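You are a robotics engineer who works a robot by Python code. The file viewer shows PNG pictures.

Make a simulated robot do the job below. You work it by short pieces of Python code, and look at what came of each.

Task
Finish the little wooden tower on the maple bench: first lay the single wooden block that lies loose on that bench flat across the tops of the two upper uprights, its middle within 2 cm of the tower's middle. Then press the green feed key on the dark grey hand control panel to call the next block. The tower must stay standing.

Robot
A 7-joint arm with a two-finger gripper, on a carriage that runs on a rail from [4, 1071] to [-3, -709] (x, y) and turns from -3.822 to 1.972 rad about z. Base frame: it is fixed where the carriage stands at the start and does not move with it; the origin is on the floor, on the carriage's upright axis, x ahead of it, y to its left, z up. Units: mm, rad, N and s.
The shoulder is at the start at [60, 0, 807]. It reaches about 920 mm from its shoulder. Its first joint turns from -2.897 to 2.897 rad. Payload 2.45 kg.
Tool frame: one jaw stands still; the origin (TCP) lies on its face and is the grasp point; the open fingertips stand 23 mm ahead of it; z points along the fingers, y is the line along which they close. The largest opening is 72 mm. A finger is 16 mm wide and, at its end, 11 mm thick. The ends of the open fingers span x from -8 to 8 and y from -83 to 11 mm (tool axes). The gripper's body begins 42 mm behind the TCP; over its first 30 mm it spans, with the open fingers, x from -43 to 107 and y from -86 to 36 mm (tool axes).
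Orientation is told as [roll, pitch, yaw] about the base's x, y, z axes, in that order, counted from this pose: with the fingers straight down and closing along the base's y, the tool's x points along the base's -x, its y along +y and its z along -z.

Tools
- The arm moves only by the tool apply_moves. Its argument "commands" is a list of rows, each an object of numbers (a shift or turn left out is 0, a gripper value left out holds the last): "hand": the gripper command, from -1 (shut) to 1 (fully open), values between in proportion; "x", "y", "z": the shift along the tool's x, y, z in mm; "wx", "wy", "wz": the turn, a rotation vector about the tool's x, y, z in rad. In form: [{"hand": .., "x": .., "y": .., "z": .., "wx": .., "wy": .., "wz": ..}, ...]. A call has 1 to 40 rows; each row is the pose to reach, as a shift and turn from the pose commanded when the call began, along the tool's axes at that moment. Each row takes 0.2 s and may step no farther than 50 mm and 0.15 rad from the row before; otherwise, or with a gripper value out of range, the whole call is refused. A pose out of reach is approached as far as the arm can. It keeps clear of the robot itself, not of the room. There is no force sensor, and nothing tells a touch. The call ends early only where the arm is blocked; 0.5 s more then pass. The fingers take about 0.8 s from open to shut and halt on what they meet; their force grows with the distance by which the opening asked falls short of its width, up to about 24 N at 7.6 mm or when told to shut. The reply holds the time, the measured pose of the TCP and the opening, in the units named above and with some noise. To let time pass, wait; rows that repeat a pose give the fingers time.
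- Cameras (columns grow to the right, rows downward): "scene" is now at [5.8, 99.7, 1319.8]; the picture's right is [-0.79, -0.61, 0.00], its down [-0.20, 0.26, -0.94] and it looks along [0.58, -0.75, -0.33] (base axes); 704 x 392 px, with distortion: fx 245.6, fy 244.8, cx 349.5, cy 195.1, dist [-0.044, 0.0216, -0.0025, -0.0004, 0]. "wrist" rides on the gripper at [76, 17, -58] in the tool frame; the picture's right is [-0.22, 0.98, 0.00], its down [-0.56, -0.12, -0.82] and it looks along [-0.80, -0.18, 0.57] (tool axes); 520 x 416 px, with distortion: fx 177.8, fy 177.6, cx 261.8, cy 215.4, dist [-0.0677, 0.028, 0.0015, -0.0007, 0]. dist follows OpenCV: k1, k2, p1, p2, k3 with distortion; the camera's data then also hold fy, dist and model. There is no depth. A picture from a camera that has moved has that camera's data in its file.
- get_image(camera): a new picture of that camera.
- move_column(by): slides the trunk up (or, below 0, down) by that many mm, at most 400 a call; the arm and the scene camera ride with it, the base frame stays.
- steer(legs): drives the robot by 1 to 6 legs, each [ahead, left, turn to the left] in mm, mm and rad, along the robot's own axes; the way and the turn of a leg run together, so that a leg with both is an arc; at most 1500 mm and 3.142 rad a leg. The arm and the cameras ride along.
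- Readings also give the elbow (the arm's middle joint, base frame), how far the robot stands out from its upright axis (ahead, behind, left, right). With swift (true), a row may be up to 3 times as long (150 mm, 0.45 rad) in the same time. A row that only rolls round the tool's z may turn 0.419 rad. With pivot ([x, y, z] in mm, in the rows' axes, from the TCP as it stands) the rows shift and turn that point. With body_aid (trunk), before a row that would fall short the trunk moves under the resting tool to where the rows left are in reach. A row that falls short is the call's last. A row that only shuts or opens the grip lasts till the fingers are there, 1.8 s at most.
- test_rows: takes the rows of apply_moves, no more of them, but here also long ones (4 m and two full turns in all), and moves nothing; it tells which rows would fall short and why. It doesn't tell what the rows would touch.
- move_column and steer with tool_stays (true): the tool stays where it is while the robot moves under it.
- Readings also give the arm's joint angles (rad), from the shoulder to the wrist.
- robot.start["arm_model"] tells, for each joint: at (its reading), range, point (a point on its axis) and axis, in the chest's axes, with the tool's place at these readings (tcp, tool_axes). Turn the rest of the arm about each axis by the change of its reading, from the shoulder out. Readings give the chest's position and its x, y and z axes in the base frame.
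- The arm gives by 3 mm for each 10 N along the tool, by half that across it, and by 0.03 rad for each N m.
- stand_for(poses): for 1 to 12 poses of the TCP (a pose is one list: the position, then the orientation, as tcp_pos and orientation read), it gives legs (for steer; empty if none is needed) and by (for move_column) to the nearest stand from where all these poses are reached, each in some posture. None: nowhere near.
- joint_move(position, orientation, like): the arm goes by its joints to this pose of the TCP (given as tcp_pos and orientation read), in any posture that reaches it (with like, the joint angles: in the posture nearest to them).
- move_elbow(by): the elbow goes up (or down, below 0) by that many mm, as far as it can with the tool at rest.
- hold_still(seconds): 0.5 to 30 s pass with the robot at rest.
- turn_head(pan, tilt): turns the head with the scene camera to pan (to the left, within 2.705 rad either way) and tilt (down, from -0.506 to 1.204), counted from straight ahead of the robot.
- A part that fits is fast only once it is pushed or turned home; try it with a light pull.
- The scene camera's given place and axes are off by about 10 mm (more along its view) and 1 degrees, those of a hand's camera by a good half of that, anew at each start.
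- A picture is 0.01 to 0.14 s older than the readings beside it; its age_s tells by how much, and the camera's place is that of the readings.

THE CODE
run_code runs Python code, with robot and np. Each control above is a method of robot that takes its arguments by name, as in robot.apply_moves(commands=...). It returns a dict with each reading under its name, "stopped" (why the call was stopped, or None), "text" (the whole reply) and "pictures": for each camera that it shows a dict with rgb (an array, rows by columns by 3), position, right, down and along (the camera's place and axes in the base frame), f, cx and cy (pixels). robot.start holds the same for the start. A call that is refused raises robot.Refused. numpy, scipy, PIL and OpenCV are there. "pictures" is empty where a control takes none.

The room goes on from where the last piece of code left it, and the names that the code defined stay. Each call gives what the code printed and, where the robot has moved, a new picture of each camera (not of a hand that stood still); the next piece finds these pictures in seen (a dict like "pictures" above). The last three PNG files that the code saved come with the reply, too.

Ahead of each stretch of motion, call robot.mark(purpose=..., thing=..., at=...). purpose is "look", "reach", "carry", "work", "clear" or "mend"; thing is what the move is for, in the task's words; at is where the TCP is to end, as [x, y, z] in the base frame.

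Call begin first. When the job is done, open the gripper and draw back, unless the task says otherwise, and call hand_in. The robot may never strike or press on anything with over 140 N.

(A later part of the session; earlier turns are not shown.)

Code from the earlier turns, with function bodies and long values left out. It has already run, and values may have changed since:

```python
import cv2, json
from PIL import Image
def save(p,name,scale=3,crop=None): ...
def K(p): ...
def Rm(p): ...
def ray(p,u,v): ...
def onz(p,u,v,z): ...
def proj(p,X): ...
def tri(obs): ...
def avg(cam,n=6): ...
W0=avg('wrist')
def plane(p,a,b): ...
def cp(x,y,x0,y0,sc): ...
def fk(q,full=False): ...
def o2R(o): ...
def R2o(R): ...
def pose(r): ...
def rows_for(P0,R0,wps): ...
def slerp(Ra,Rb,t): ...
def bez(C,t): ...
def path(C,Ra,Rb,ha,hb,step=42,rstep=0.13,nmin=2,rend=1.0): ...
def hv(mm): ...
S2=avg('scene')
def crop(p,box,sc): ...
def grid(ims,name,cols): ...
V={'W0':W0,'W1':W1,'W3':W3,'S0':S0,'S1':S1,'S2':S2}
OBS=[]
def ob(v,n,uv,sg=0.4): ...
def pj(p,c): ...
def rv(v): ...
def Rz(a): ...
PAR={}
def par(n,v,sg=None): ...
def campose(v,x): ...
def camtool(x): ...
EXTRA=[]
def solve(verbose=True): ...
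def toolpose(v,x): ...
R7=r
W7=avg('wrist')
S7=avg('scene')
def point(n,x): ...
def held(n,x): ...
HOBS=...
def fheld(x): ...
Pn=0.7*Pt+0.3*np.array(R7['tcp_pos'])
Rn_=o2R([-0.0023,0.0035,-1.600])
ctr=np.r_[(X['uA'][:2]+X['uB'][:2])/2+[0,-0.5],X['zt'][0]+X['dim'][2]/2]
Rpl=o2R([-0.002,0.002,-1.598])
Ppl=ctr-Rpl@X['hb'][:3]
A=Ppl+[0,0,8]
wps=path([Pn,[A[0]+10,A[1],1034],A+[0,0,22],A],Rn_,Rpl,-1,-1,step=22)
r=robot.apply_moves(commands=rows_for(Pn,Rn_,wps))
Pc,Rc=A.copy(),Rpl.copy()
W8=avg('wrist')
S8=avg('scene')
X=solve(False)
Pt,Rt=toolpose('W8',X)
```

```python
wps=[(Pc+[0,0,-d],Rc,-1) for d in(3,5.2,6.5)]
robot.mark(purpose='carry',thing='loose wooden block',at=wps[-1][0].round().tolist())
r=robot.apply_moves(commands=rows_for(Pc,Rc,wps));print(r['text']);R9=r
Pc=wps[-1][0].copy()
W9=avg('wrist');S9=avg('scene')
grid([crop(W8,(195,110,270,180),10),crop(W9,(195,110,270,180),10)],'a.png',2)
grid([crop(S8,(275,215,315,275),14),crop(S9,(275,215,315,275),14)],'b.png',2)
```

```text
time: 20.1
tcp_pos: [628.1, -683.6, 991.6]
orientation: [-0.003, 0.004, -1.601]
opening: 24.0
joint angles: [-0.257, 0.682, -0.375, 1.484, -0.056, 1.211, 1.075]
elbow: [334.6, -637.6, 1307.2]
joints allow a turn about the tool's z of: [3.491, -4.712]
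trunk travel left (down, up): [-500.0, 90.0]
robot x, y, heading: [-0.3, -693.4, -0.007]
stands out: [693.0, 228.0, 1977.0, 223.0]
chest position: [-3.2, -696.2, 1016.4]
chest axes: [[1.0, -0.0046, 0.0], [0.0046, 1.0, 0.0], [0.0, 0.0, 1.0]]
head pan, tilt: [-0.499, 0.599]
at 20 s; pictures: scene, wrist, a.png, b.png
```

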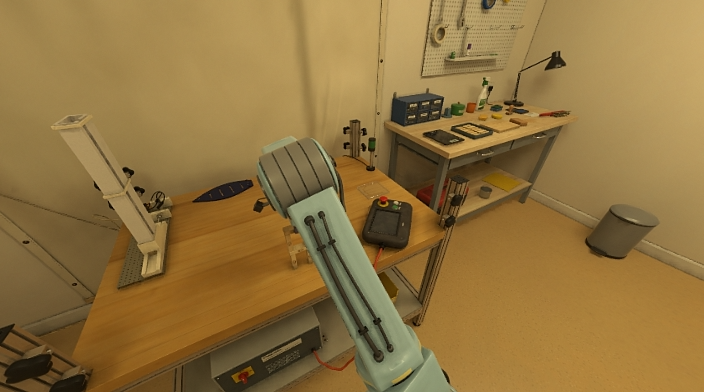

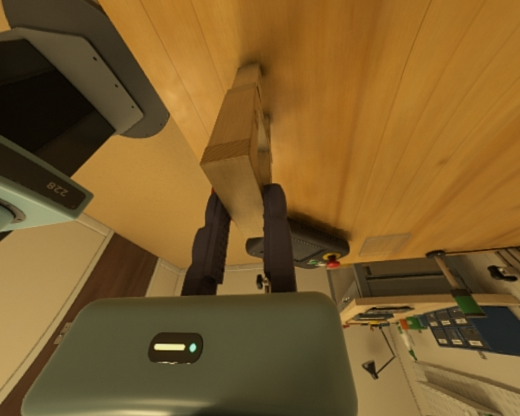

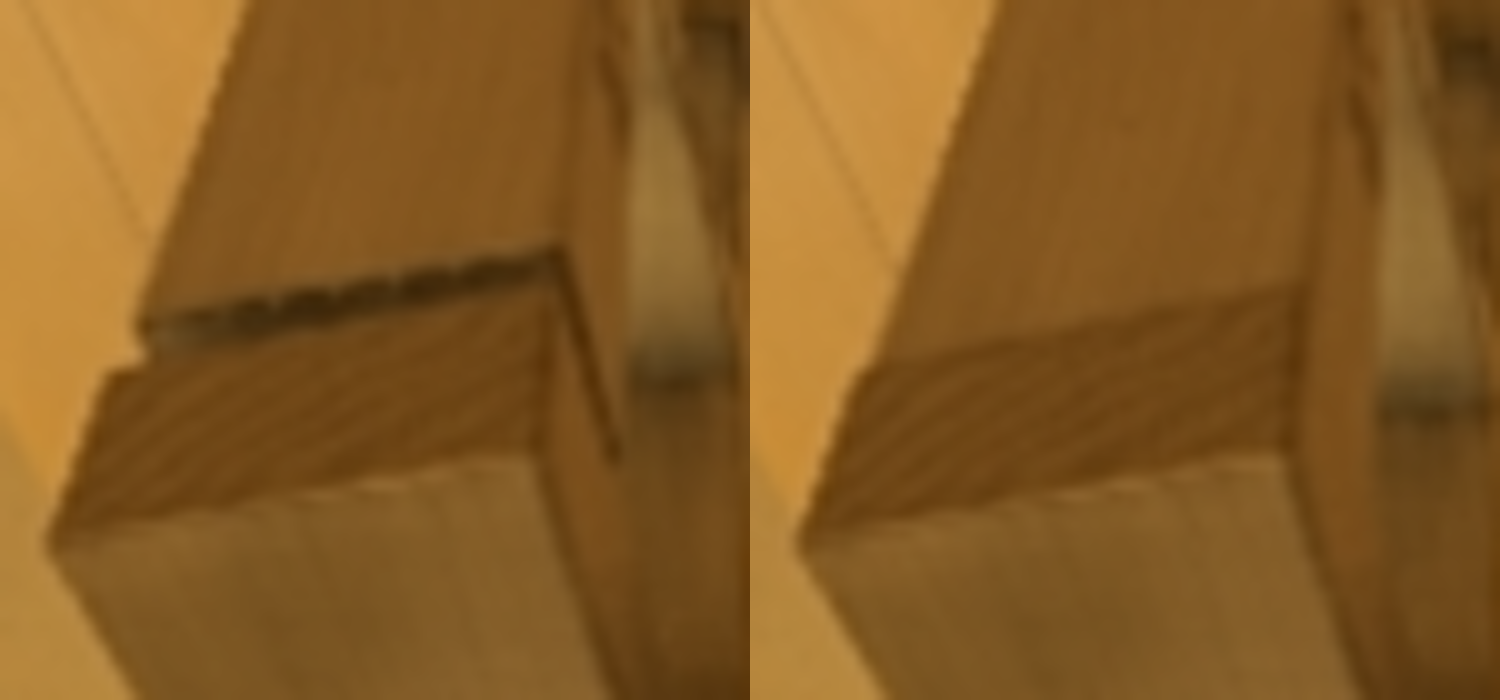

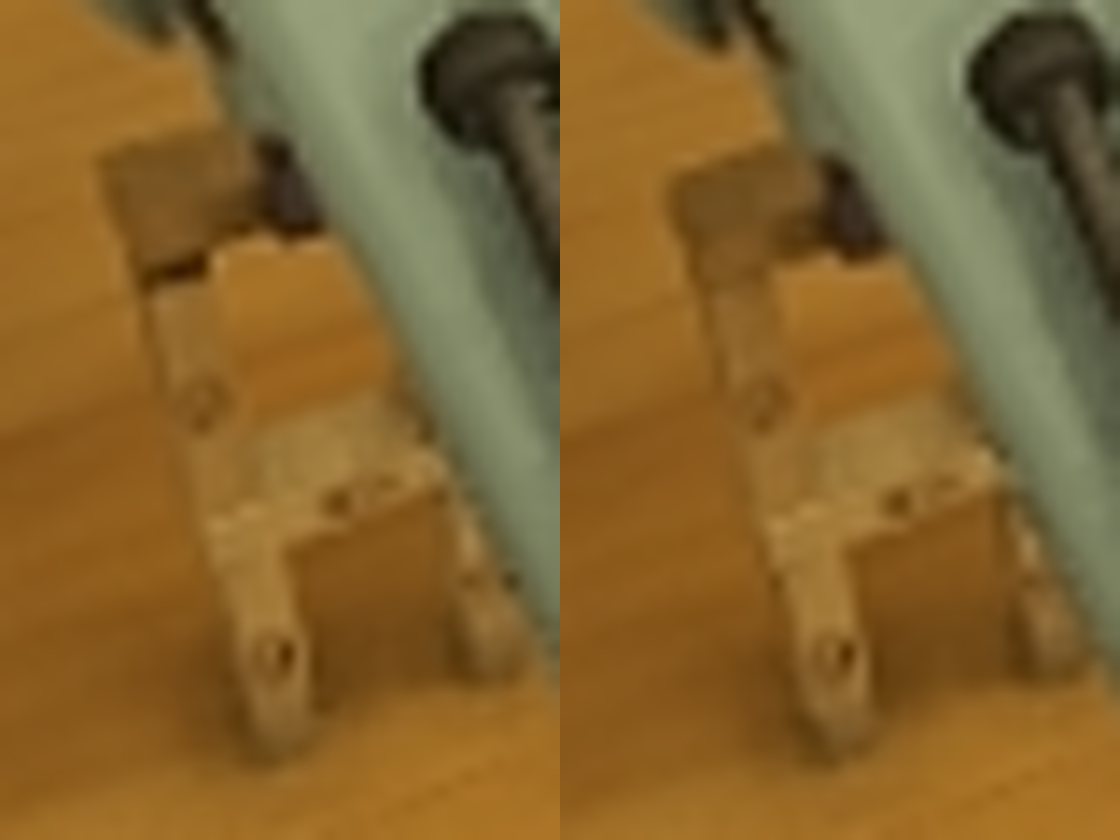

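```python
yT=Rc[:,1].copy()
U1=Pc+yT*7+[0,0,58]
robot.mark(purpose='clear',thing='wooden block on the tower',at=U1.round().tolist())
wps=[(Pc,Rc,hv(40)),(Pc+yT*4+[0,0,1],Rc,hv(40)),(Pc+yT*7+[0,0,10],Rc,hv(40)),(Pc+yT*7+[0,0,34],Rc,hv(40)),(U1,Rc,hv(40))]
r=robot.apply_moves(commands=rows_for(Pc,Rc,wps));print(r['text']);R10=r
Pc=U1.copy()
W10=avg('wrist');S10=avg('scene')
save(W10,'a.png',6,(170,50,370,290));save(S10,'b.png',12,(270,205,330,280))
print('post',tri([(S2,517,160),(S7,459,179)]))
```

```text
time: 21.8
tcp_pos: [634.3, -684.9, 1048.8]
orientation: [-0.002, 0.003, -1.598]
opening: 40.0
joint angles: [-0.255, 0.642, -0.389, 1.367, -0.145, 1.4, 1.035]
elbow: [324.4, -644.3, 1318.0]
joints allow a turn about the tool's z of: [3.491, -4.538]
trunk travel left (down, up): [-500.0, 90.0]
robot x, y, heading: [-0.3, -693.4, -0.007]
stands out: [700.0, 228.0, 1977.0, 223.0]
chest position: [-3.1, -696.2, 1016.4]
chest axes: [[1.0, -0.0046, -0.0001], [0.0046, 1.0, 0.0], [0.0001, 0.0, 1.0]]
head pan, tilt: [-0.499, 0.599]
post (array([  512.46, -1294.1 ,  1039.12]), [array([-0.2, -0.4]), array([0.2, 0.5])])
at 22 s; pictures: scene, wrist, a.png, b.png
```

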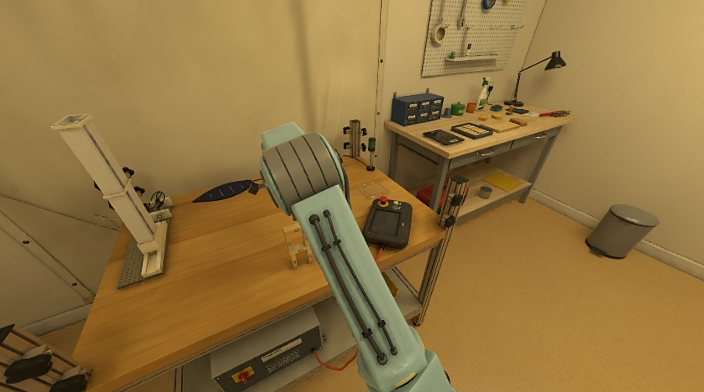

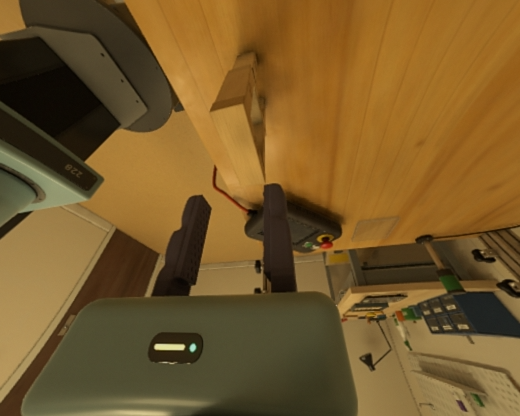

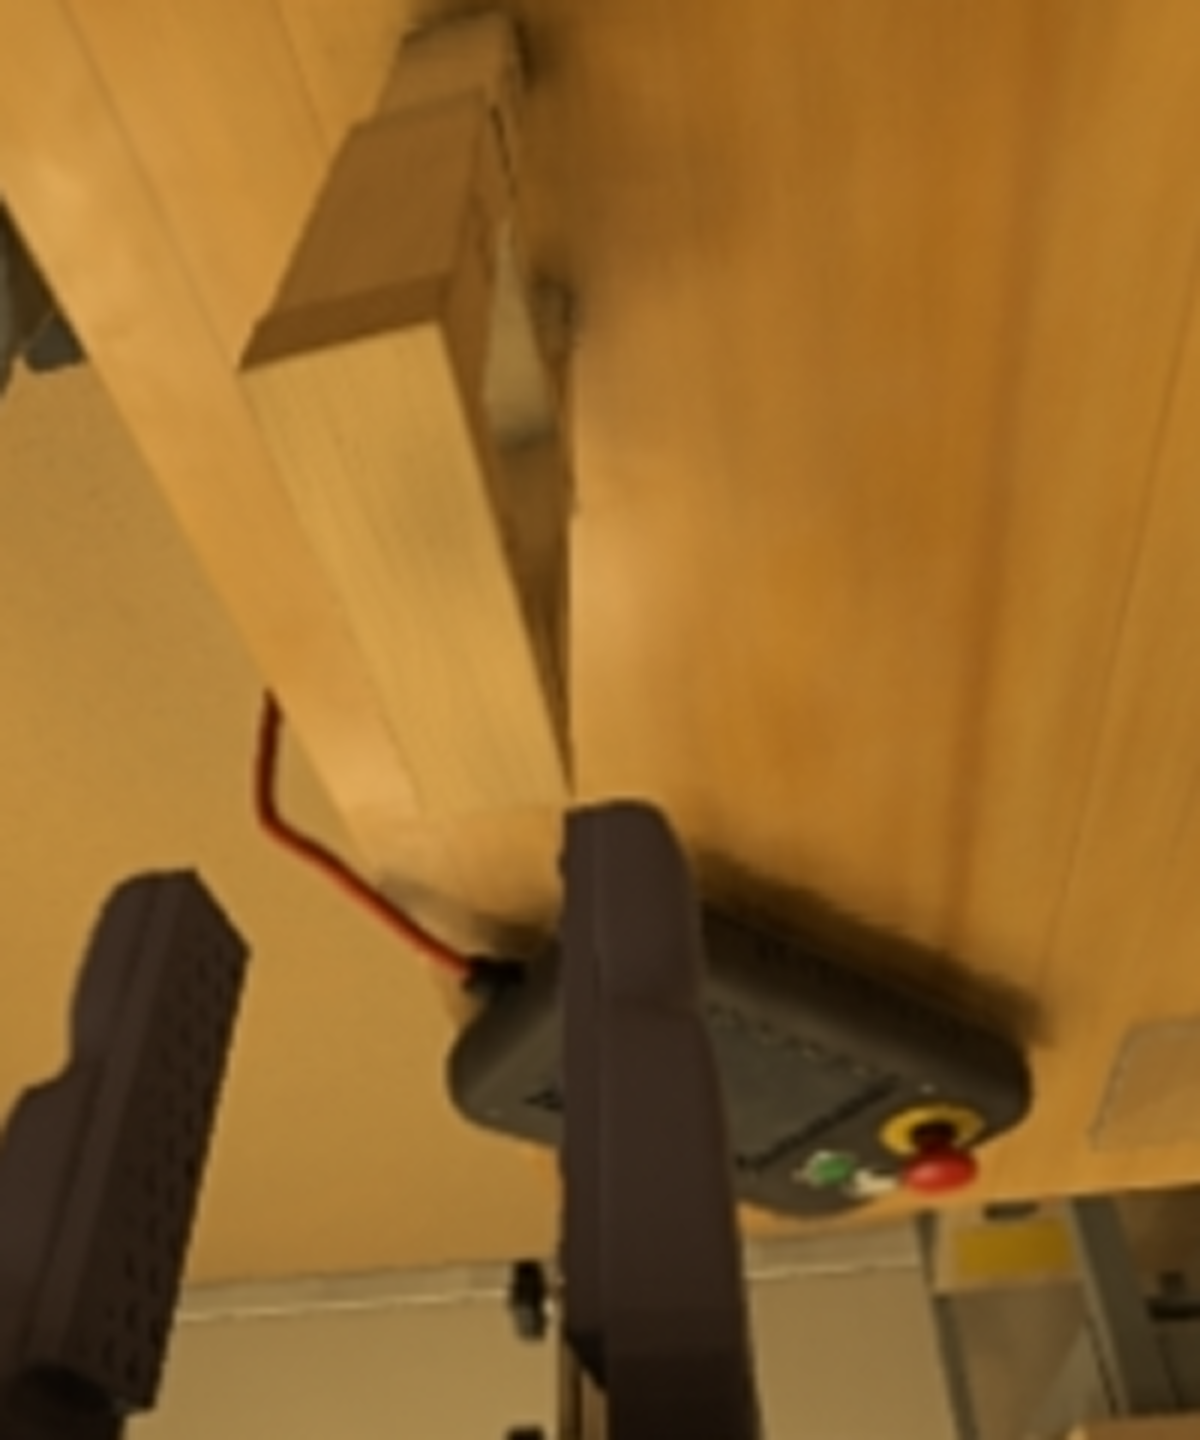

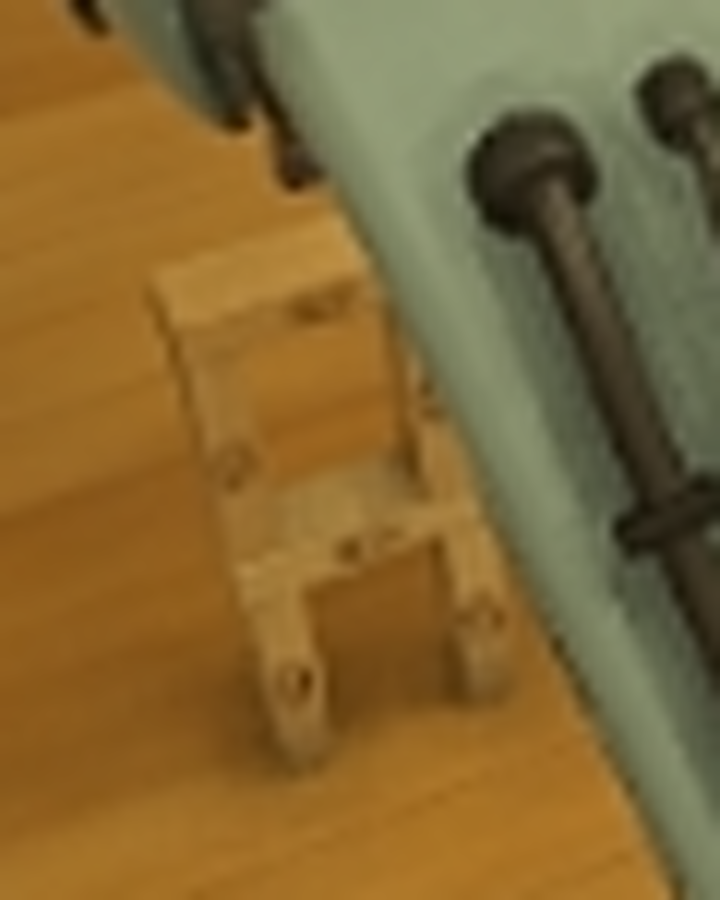

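```python
V['W10']=W10
ob('W10','key',cp(830,1167,170,50,6),.4);ob('W10','estop',cp(940,1172,170,50,6),.5);ob('W10','tA1',cp(501,10,170,50,6),.7);ob('W10','tA0',cp(404,40,170,50,6),.7)
X=solve(False);print(X['key'],X['estop'])
zl=X['zt'][0]+X['dim'][2]
def cv(v):
    p=dict(V[v]);o,R=campose(v,X);p['position']=o;p['right'],p['down'],p['along']=R.T;return p
c=np.array([onz(cv('W10'),*cp(x,y,170,50,6),zl) for x,y in[(237,373),(438,320),(574,800),(424,818)]]);print('lintel',c,c.mean(0))
Kp=X['key'].copy()
dl=np.array([0.82,-0.57,0]);dl/=np.linalg.norm(dl)
Rk=rv(np.cross([0,0,-1],dl)*np.radians(19))@o2R([0,0,-1.60]);print(Rk,R2o(Rk))
tipc=np.array([5,-6,23.])
Kt=Kp-Rk@tipc;Hk=Kt-Rk[:,2]*25+[0,0,45];print(Kt,Hk)
wps=path([Pc,Pc+[5,-200,10],Hk+[0,60,110],Hk],Rc,Rk,hv(40),-1,step=45)
rows=rows_for(Pc,Rc,wps);print([w[0].round().tolist() for w in wps])
print(robot.test_rows(commands=rows+rows_for(Pc,Rc,[(Kt+[0,0,10],Rk,None),(Kt-[0,0,8],Rk,None)]))['text'])
```

```text
[  674.58 -1130.26   851.06] [  725.14 -1103.1    873.26]
lintel [[ 604.84 -645.38  978.82]
 [ 629.22 -645.63  978.82]
 [ 627.52 -720.8   978.82]
 [ 602.12 -718.97  978.82]] [ 615.93 -682.69  978.82]
[[ 0.05  0.96  0.27]
 [ 0.98 -0.   -0.19]
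 [-0.18  0.27 -0.95]] [ 0.28 -0.18 -1.63]
[  673.93 -1130.91   875.33] [  667.25 -1126.27   943.97]
[[636.0, -691.0, 1050.0], [637.0, -714.0, 1051.0], [638.0, -752.0, 1053.0], [641.0, -794.0, 1053.0], [643.0, -837.0, 1053.0], [647.0, -879.0, 1051.0], [650.0, -922.0, 1047.0], [654.0, -964.0, 1041.0], [658.0, -1005.0, 1031.0], [662.0, -1045.0, 1016.0], [665.0, -1081.0, 995.0], [667.0, -1109.0, 969.0], [667.0, -1122.0, 951.0], [667.0, -1126.0, 944.0]]
every row is in reach
at 22 s; pictures: scene, wrist
```

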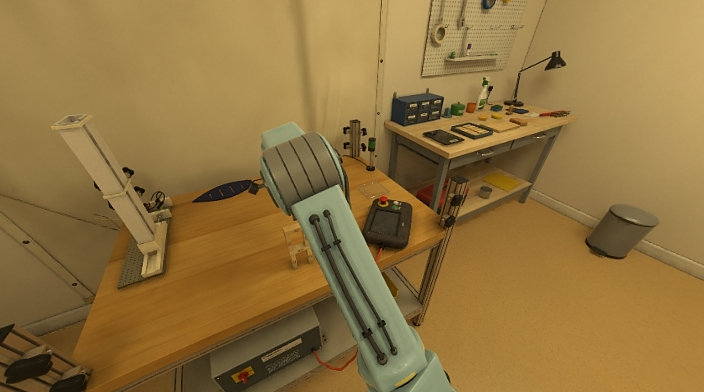

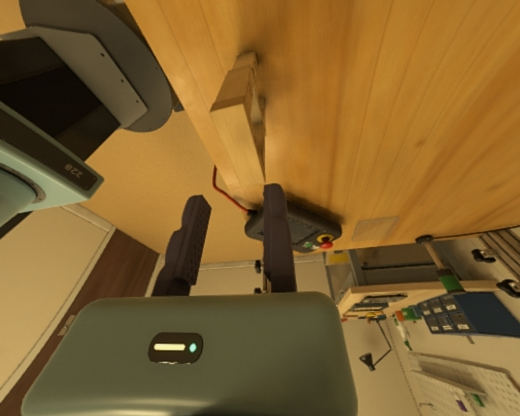

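```python
robot.mark(purpose='reach',thing='green feed key',at=Kt.round().tolist())
r=robot.apply_moves(commands=rows);print(r['text']);R11=r
Pc,Rc=Hk.copy(),Rk.copy()
W11=avg('wrist');S11=avg('scene')
save(W11,'a.png',8,(180,90,340,230));save(S11,'b.png',2)
```

```text
time: 25.1
tcp_pos: [667.1, -1128.1, 943.1]
orientation: [0.28, -0.175, -1.623]
opening: 0.2
joint angles: [0.492, 1.061, -0.318, 0.873, 0.065, 1.075, 0.527]
elbow: [376.6, -883.7, 1182.2]
joints allow a turn about the tool's z of: [2.793, -4.014]
trunk travel left (down, up): [-500.0, 90.0]
robot x, y, heading: [-0.3, -693.4, -0.007]
stands out: [693.0, 228.0, 1977.0, 462.0]
chest position: [-3.2, -696.2, 1016.4]
chest axes: [[1.0, -0.0046, 0.0], [0.0046, 1.0, 0.0], [0.0, 0.0, 1.0]]
head pan, tilt: [-0.499, 0.599]
at 25 s; pictures: scene, wrist, a.png, b.png
```

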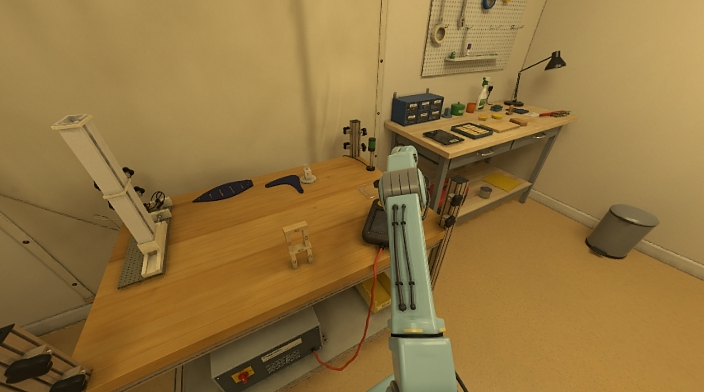

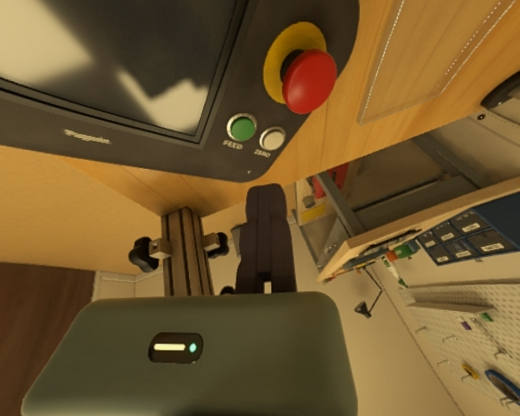

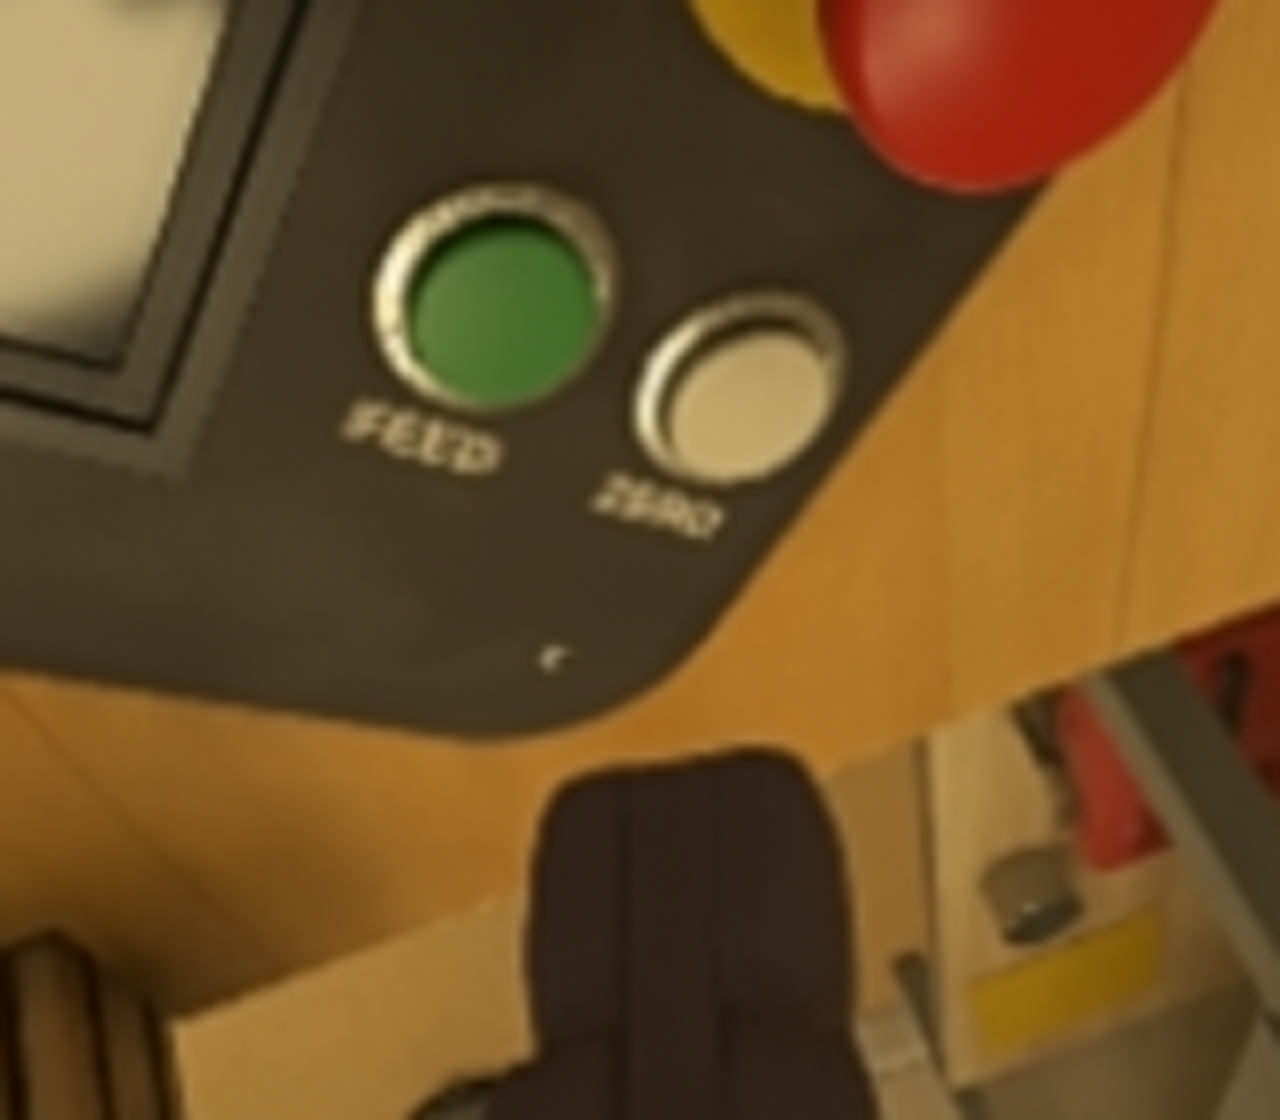

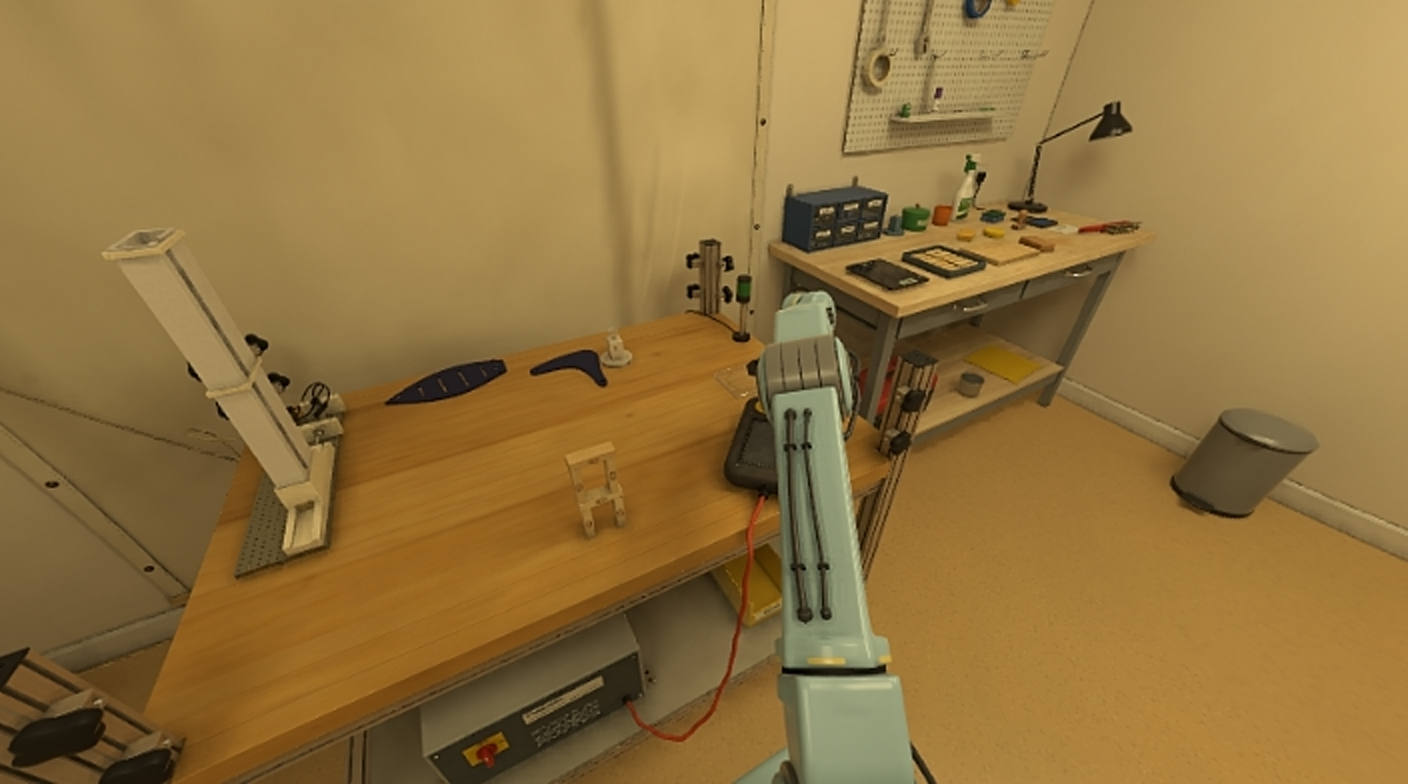

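```python
V['W11']=W11
par('wkey',[695,-1145,851])
ob('W11','key',cp(506,315,180,90,8),.3);ob('W11','wkey',cp(748,405,180,90,8),.3);ob('W11','estop',(309.7,81.5),2.)
ob('S7','wkey',cp(1165-770,135,360,190,11),.5);ob('W1','wkey',cp(518,683,35,140,10),.5);ob('W10','wkey',cp(876,1184,170,50,6),.6)
EXTRA.append(lambda x:(x['key'][2]-x['wkey'][2])/1.)
X=solve(False);print(X['key'],X['wkey'],X['estop'])
Pt,Rt=toolpose('W11',X);print(Pt,R2o(Rt).round(4).tolist())
p=cv('W11');zk=X['key'][2]
print('cap',np.array([onz(p,*cp(x,y,180,90,8),zk) for x,y in[(412,320),(602,310),(520,222),(490,406)]]))
print('bezel',np.array([onz(p,*cp(x,y,180,90,8),zk-4) for x,y in[(370,300),(620,285),(510,180)]]))
print('tips',[ (Rt.T@(onz(p,*cp(x,y,180,90,8),(Pt+Rt@[7.5,0,23])[2])-Pt)) for x,y in[(675,762)]])
o,Rcam=camtool(X)
for x,y in[(548,797),(580,773),(675,762),(770,746),(805,765),(528,930),(852,930)]:
    q=cv2.undistortPointsIter(np.array([[cp(x,y,180,90,8)]],float),K(W0),np.array(W0['dist'],float),None,None,(3,100,1e-9))[0,0]
    d=Rcam@np.r_[q,1];print((x,y),o+d*(7.5-o[0])/d[0])
grid([crop(W11,(215,100,300,165),12)],'a.png',1)
```

```text
[  676.93 -1132.52   850.89] [  700.7  -1156.08   851.29] [  726.24 -1102.21   874.03]
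[  667.54 -1127.44   942.52] [0.2811, -0.1759, -1.6243]
cap [[  667.53 -1128.82   850.89]
 [  686.98 -1136.47   850.89]
 [  681.5  -1123.2    850.89]
 [  671.78 -1142.62   850.89]]
bezel [[  664.14 -1127.54   846.89]
 [  690.1  -1137.38   846.89]
 [  682.13 -1121.16   846.89]]
tips [array([ 6.93,  1.25, 23.46])]
(548, 797) [ 7.5  -8.79 21.11]
(580, 773) [ 7.5  -6.29 23.24]
(675, 762) [ 7.5   1.36 22.88]
(770, 746) [ 7.5   8.83 23.09]
(805, 765) [ 7.5  11.39 20.51]
(528, 930) [ 7.5  -9.63  7.9 ]
(852, 930) [ 7.5  13.68  4.12]
at 25 s; pictures: a.png
```

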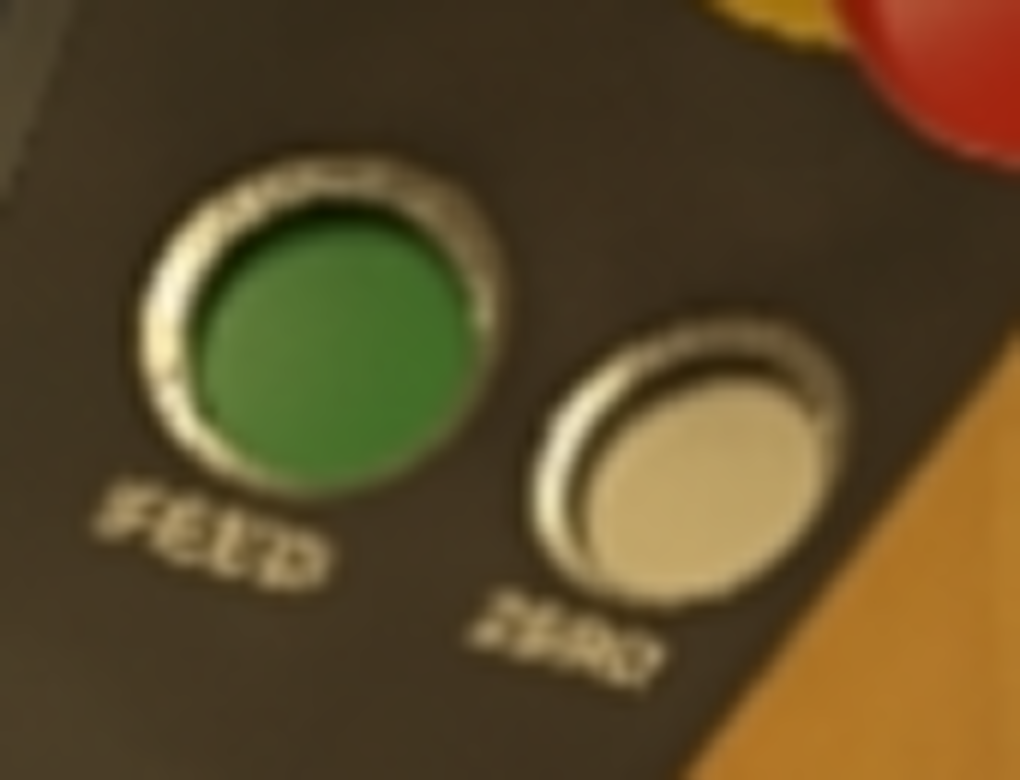

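```python
Pn=0.6*Pt+0.4*np.array(R11['tcp_pos']);Rn_=o2R([0.2805,-0.1755,-1.6237])
Kp=X['key'].copy()
Kt=Kp-Rn_@np.array([5,-4.5,23.]);Kt[2]=Kp[2]-(Rn_@np.array([7.5,-7,23.]))[2]
A=Kt+[0,0,10]
wps=path([Pn,A+[0,0,25],A],Rn_,Rn_,-1,-1,step=22);print(Kt,len(wps))
robot.mark(purpose='reach',thing='green feed key',at=A.round().tolist())
r=robot.apply_moves(commands=rows_for(Pn,Rn_,wps));print(r['text'],list(r['pictures']));R12=r
Pc,Rc=A.copy(),Rn_.copy()
W12=avg('wrist');S12=avg('scene')
save(W12,'a.png',8,(200,110,350,240))
```

```text
[  674.84 -1133.26   875.87] 4
time: 26.5
tcp_pos: [675.8, -1133.7, 886.1]
orientation: [0.28, -0.177, -1.623]
opening: 0.2
joint angles: [0.504, 1.159, -0.304, 0.831, 0.096, 1.002, 0.548]
elbow: [390.2, -893.6, 1146.5]
joints allow a turn about the tool's z of: [2.793, -4.014]
trunk travel left (down, up): [-500.0, 90.0]
robot x, y, heading: [-0.3, -693.4, -0.007]
stands out: [701.0, 228.0, 1977.0, 469.0]
chest position: [-3.2, -696.2, 1016.4]
chest axes: [[1.0, -0.0046, 0.0], [0.0046, 1.0, 0.0], [0.0, 0.0, 1.0]]
head pan, tilt: [-0.499, 0.599] []
at 26 s; pictures: scene, wrist, a.png
```

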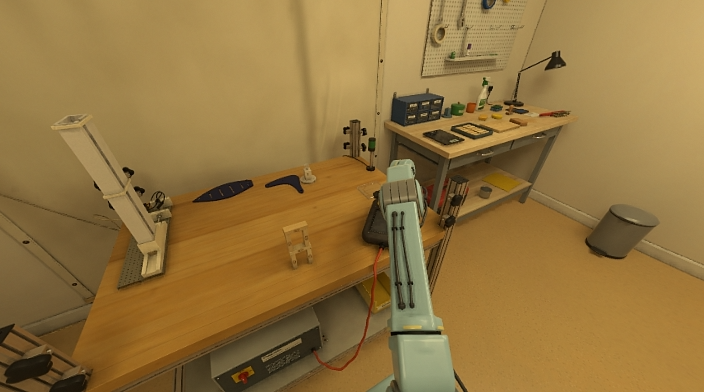

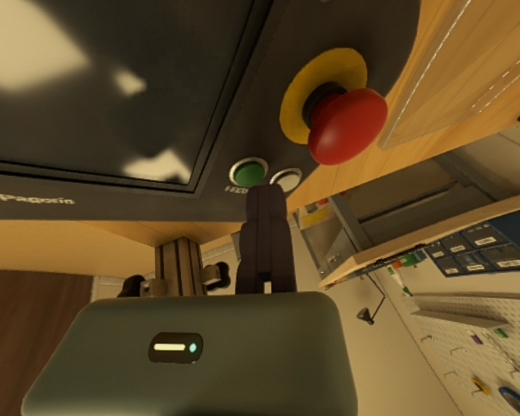

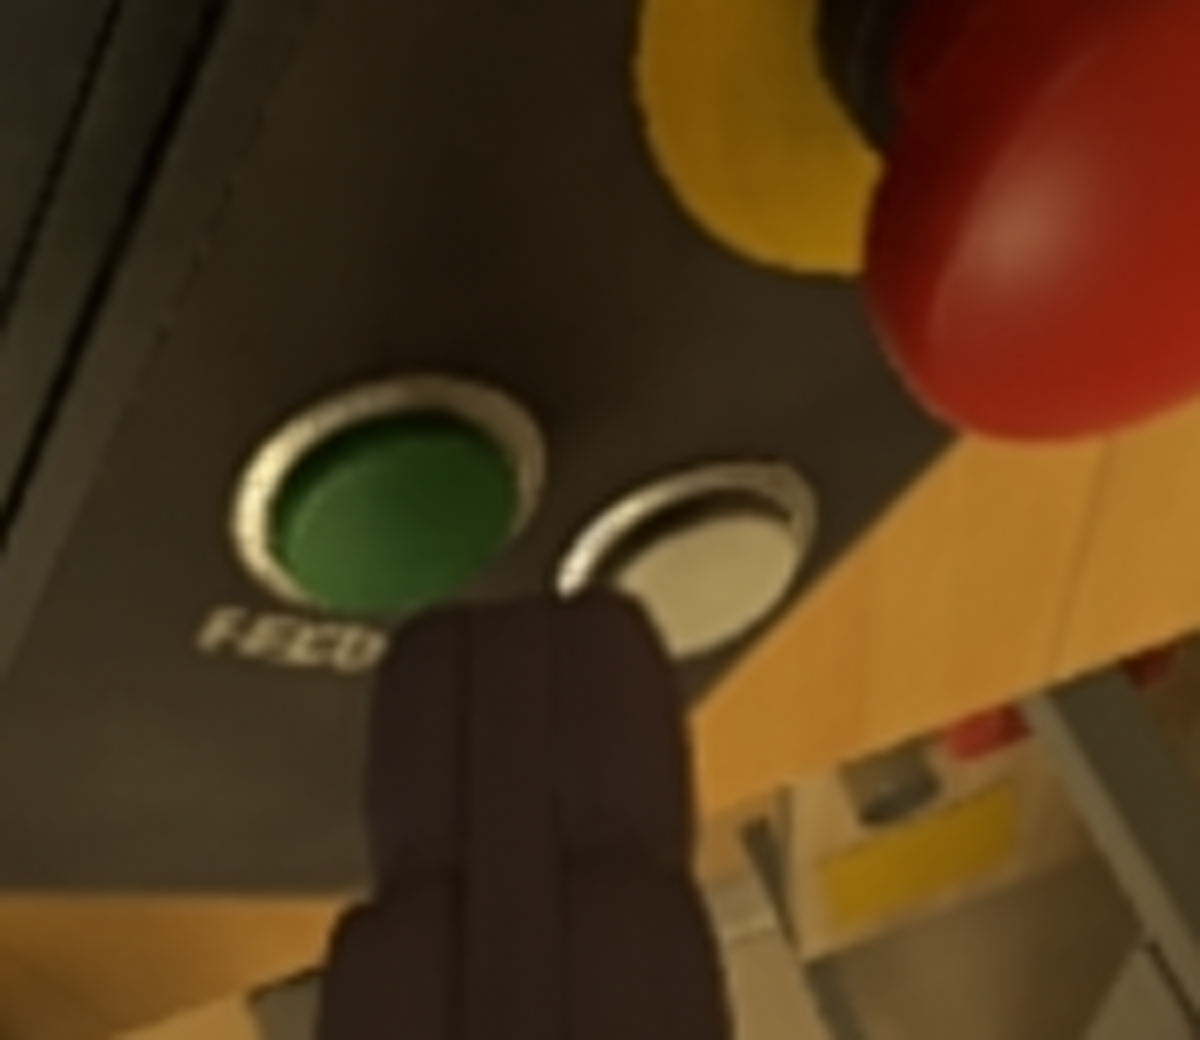

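```python
V['W12']=W12
ob('W12','key',cp(402,529,200,110,8),.4);ob('W12','wkey',cp(702,584,200,110,8),.6)
X=solve(False);print(X['key'],X['wkey'])
Pt,Rt=toolpose('W12',X);print(Pt,R2o(Rt).round(4).tolist())
for t in([5,-4.5,23],[7.5,-7,23],[-7.5,9,23]): print(t,Pt+Rt@np.array(t)-X['key'],Pt+Rt@np.array(t)-X['wkey'])
```

```text
[  676.41 -1132.16   851.77] [  700.33 -1155.74   851.95]
[  674.79 -1134.61   886.07] [0.2808, -0.1765, -1.6235]
[5, -4.5, 23] [ 0.47 -1.73 10.44] [-23.45  21.85  10.25]
[7.5, -7, 23] [-1.81  0.73  9.31] [-25.73  24.31   9.13]
[-7.5, 9, 23] [ 12.81 -14.05  16.31] [-11.11   9.53  16.13]
at 26 s; pictures: none, as the robot has not moved
```

```python
off=np.array([0,1.,0])
D=Pc+off+[0,0,-15.3]
robot.mark(purpose='work',thing='green feed key',at=D.round().tolist())
r=robot.apply_moves(commands=rows_for(Pc,Rc,[(Pc+off+[0,0,-7],Rc,-1),(Pc+off+[0,0,-12],Rc,-1),(D,Rc,-1)]));print(r['text'])
Wp=robot.get_image(camera='wrist')['pictures']['wrist']
U=D+[0,0,30]
robot.mark(purpose='clear',thing='green feed key',at=U.round().tolist())
r=robot.apply_moves(commands=rows_for(D,Rc,[(D+[0,0,10],Rc,-1),(U,Rc,-1)]));print(r['text'])
Pc=U.copy()
S13=robot.get_image(camera='scene')['pictures']['scene']
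save(Wp,'a.png',8,(200,130,350,250))
grid([crop(S12,(100,170,200,300),6),crop(S13,(100,170,200,300),6),crop(S12,(330,110,400,200),6),crop(S13,(330,110,400,200),6)],'b.png',2)
```

```text
time: 27.3
tcp_pos: [674.7, -1132.2, 872.5]
orientation: [0.282, -0.177, -1.623]
opening: 0.2
joint angles: [0.503, 1.169, -0.298, 0.846, 0.108, 0.969, 0.555]
elbow: [389.7, -894.2, 1140.9]
joints allow a turn about the tool's z of: [2.793, -4.014]
trunk travel left (down, up): [-500.0, 90.0]
robot x, y, heading: [-0.3, -693.4, -0.007]
stands out: [700.0, 228.0, 1977.0, 467.0]
chest position: [-3.4, -696.0, 1016.5]
chest axes: [[1.0, -0.0046, 0.0002], [0.0046, 1.0, -0.0002], [-0.0002, 0.0002, 1.0]]
head pan, tilt: [-0.499, 0.599]
time: 28.1
tcp_pos: [675.8, -1131.6, 902.1]
orientation: [0.28, -0.175, -1.623]
opening: 0.2
joint angles: [0.499, 1.136, -0.309, 0.833, 0.086, 1.031, 0.545]
elbow: [388.0, -889.9, 1157.7]
joints allow a turn about the tool's z of: [2.793, -4.014]
trunk travel left (down, up): [-500.0, 90.0]
robot x, y, heading: [-0.3, -693.4, -0.007]
stands out: [701.0, 228.0, 1977.0, 466.0]
chest position: [-3.0, -695.6, 1017.5]
chest axes: [[1.0, -0.0045, -0.0001], [0.0045, 1.0, 0.0001], [0.0001, -0.0001, 1.0]]
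head pan, tilt: [-0.499, 0.599]
at 28 s; pictures: scene, wrist, a.png, b.png
```

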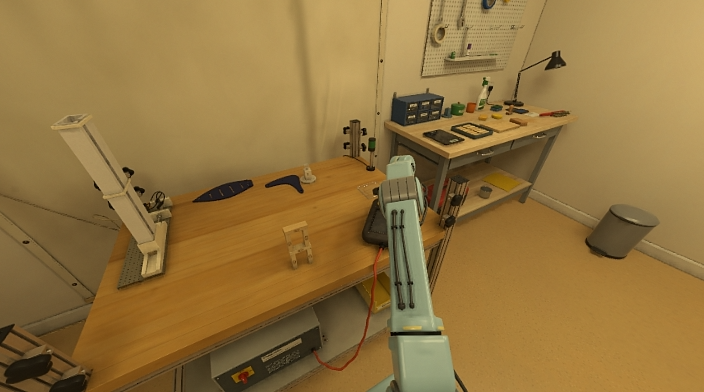

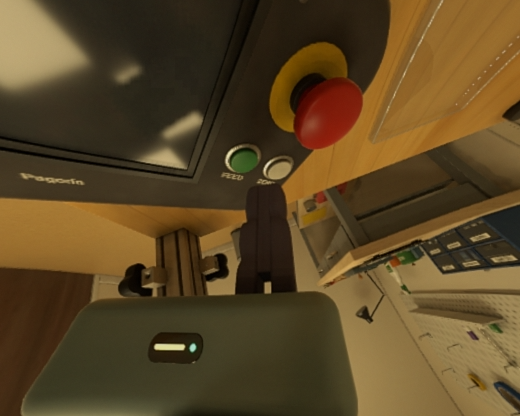

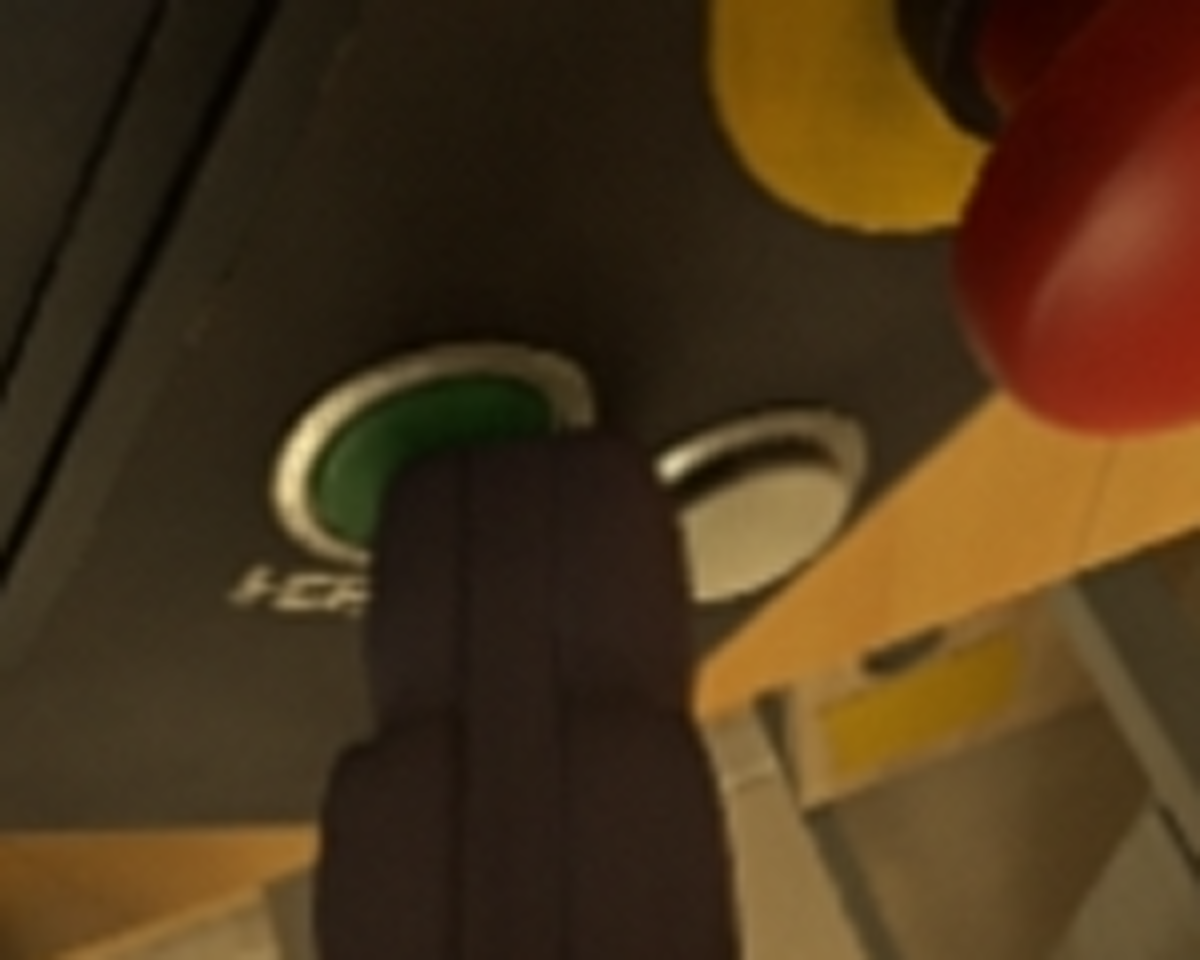

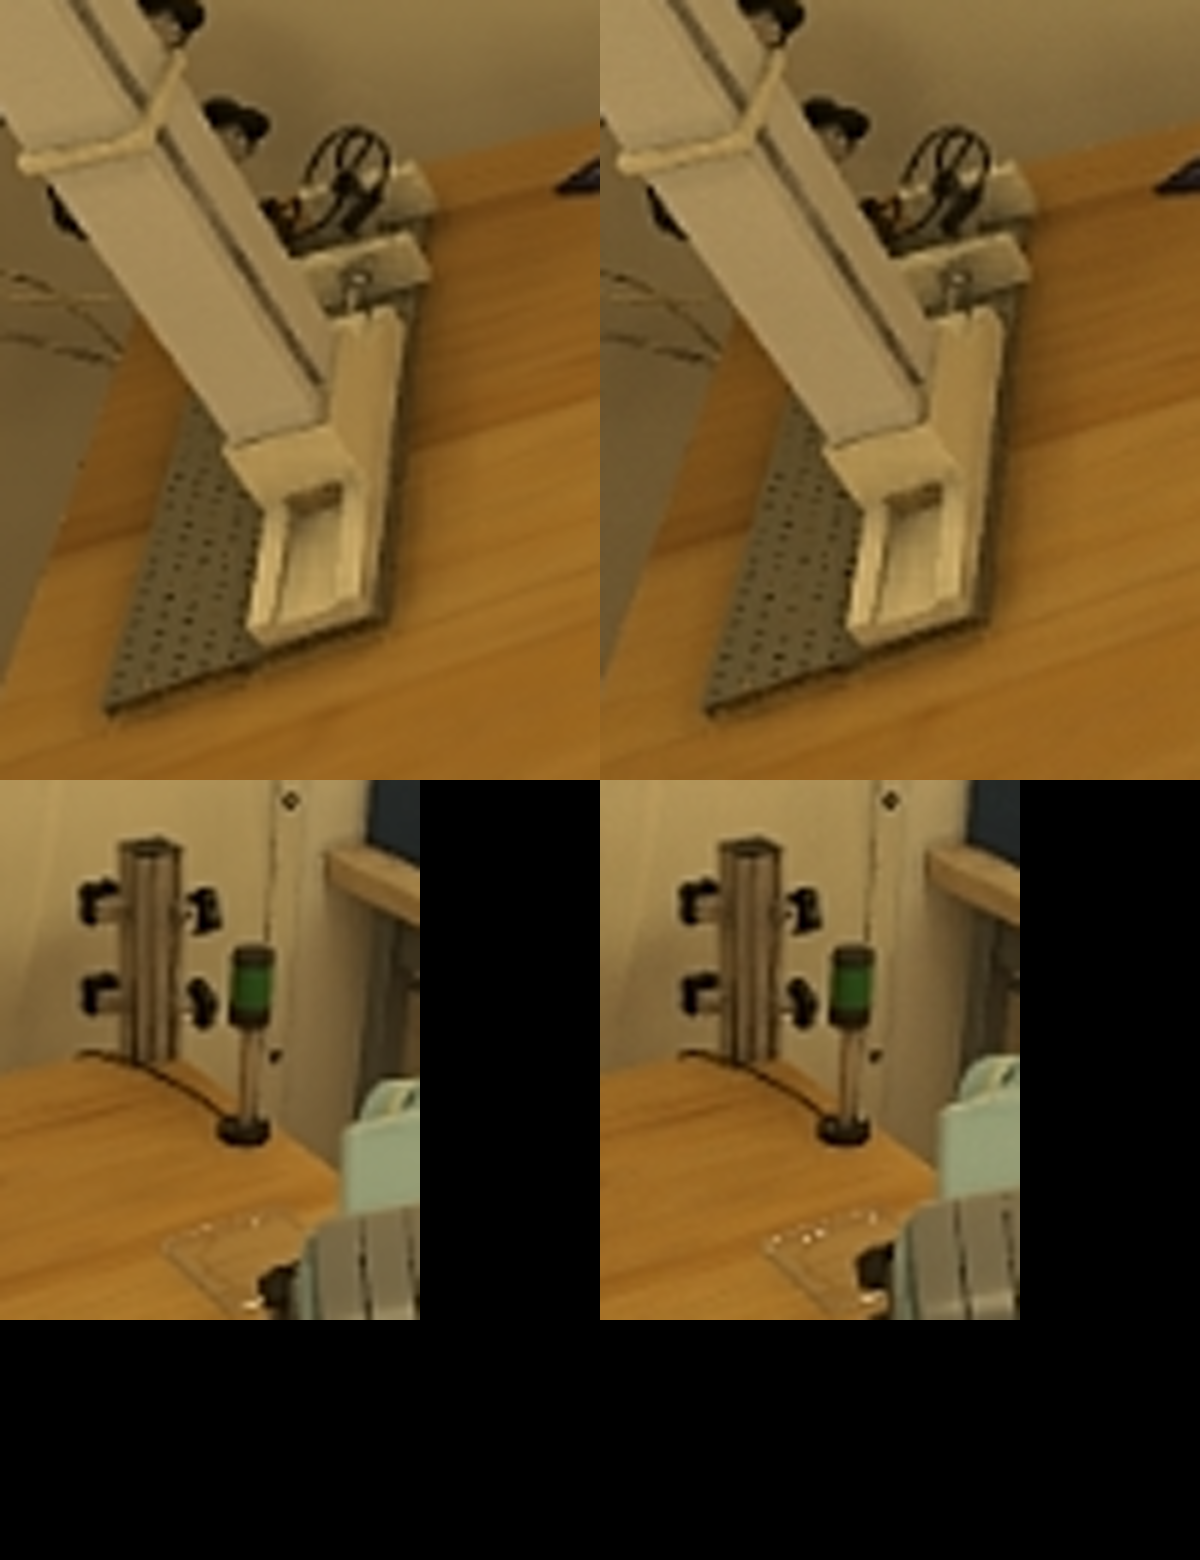

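```python
r=robot.hold_still(seconds=2);print(r['time'])
S14=avg('scene');W14=avg('wrist')
d=np.abs(S14['rgb'].astype(float)-S12['rgb'].astype(float)).max(2)
Image.fromarray(cv2.resize(np.clip(d*8,0,255).astype(np.uint8),None,fx=2,fy=2)).save('a.png')
for nm,p in(('S7',S7),('S12',S12),('S13',S13),('S14',S14)): print(nm,p['rgb'][142:147,370:374].reshape(-1,3).mean(0))
for nm,p in(('W12',W12),('Wp',Wp),('W14',W14)): print(nm,p['position'])
grid([crop(S12,(100,170,200,300),6),crop(S14,(100,170,200,300),6)],'b.png',2)
grid([crop(W12,(215,140,315,205),8),crop(Wp,(215,150,315,215),8),crop(W14,(210,125,310,190),8)],'c.png',2)
```

```text
30.1
S7 [42.05 63.5  19.2 ]
S12 [42.2  63.45 19.4 ]
S13 [41.5 63.5 19.2]
S14 [41.75 63.4  19.2 ]
W12 [  679.1 -1049.5   932.8]
Wp [  681.  -1048.7   920.1]
W14 [  679.9 -1045.9   948.5]
at 30 s; pictures: scene, wrist, a.png, b.png, c.png
```

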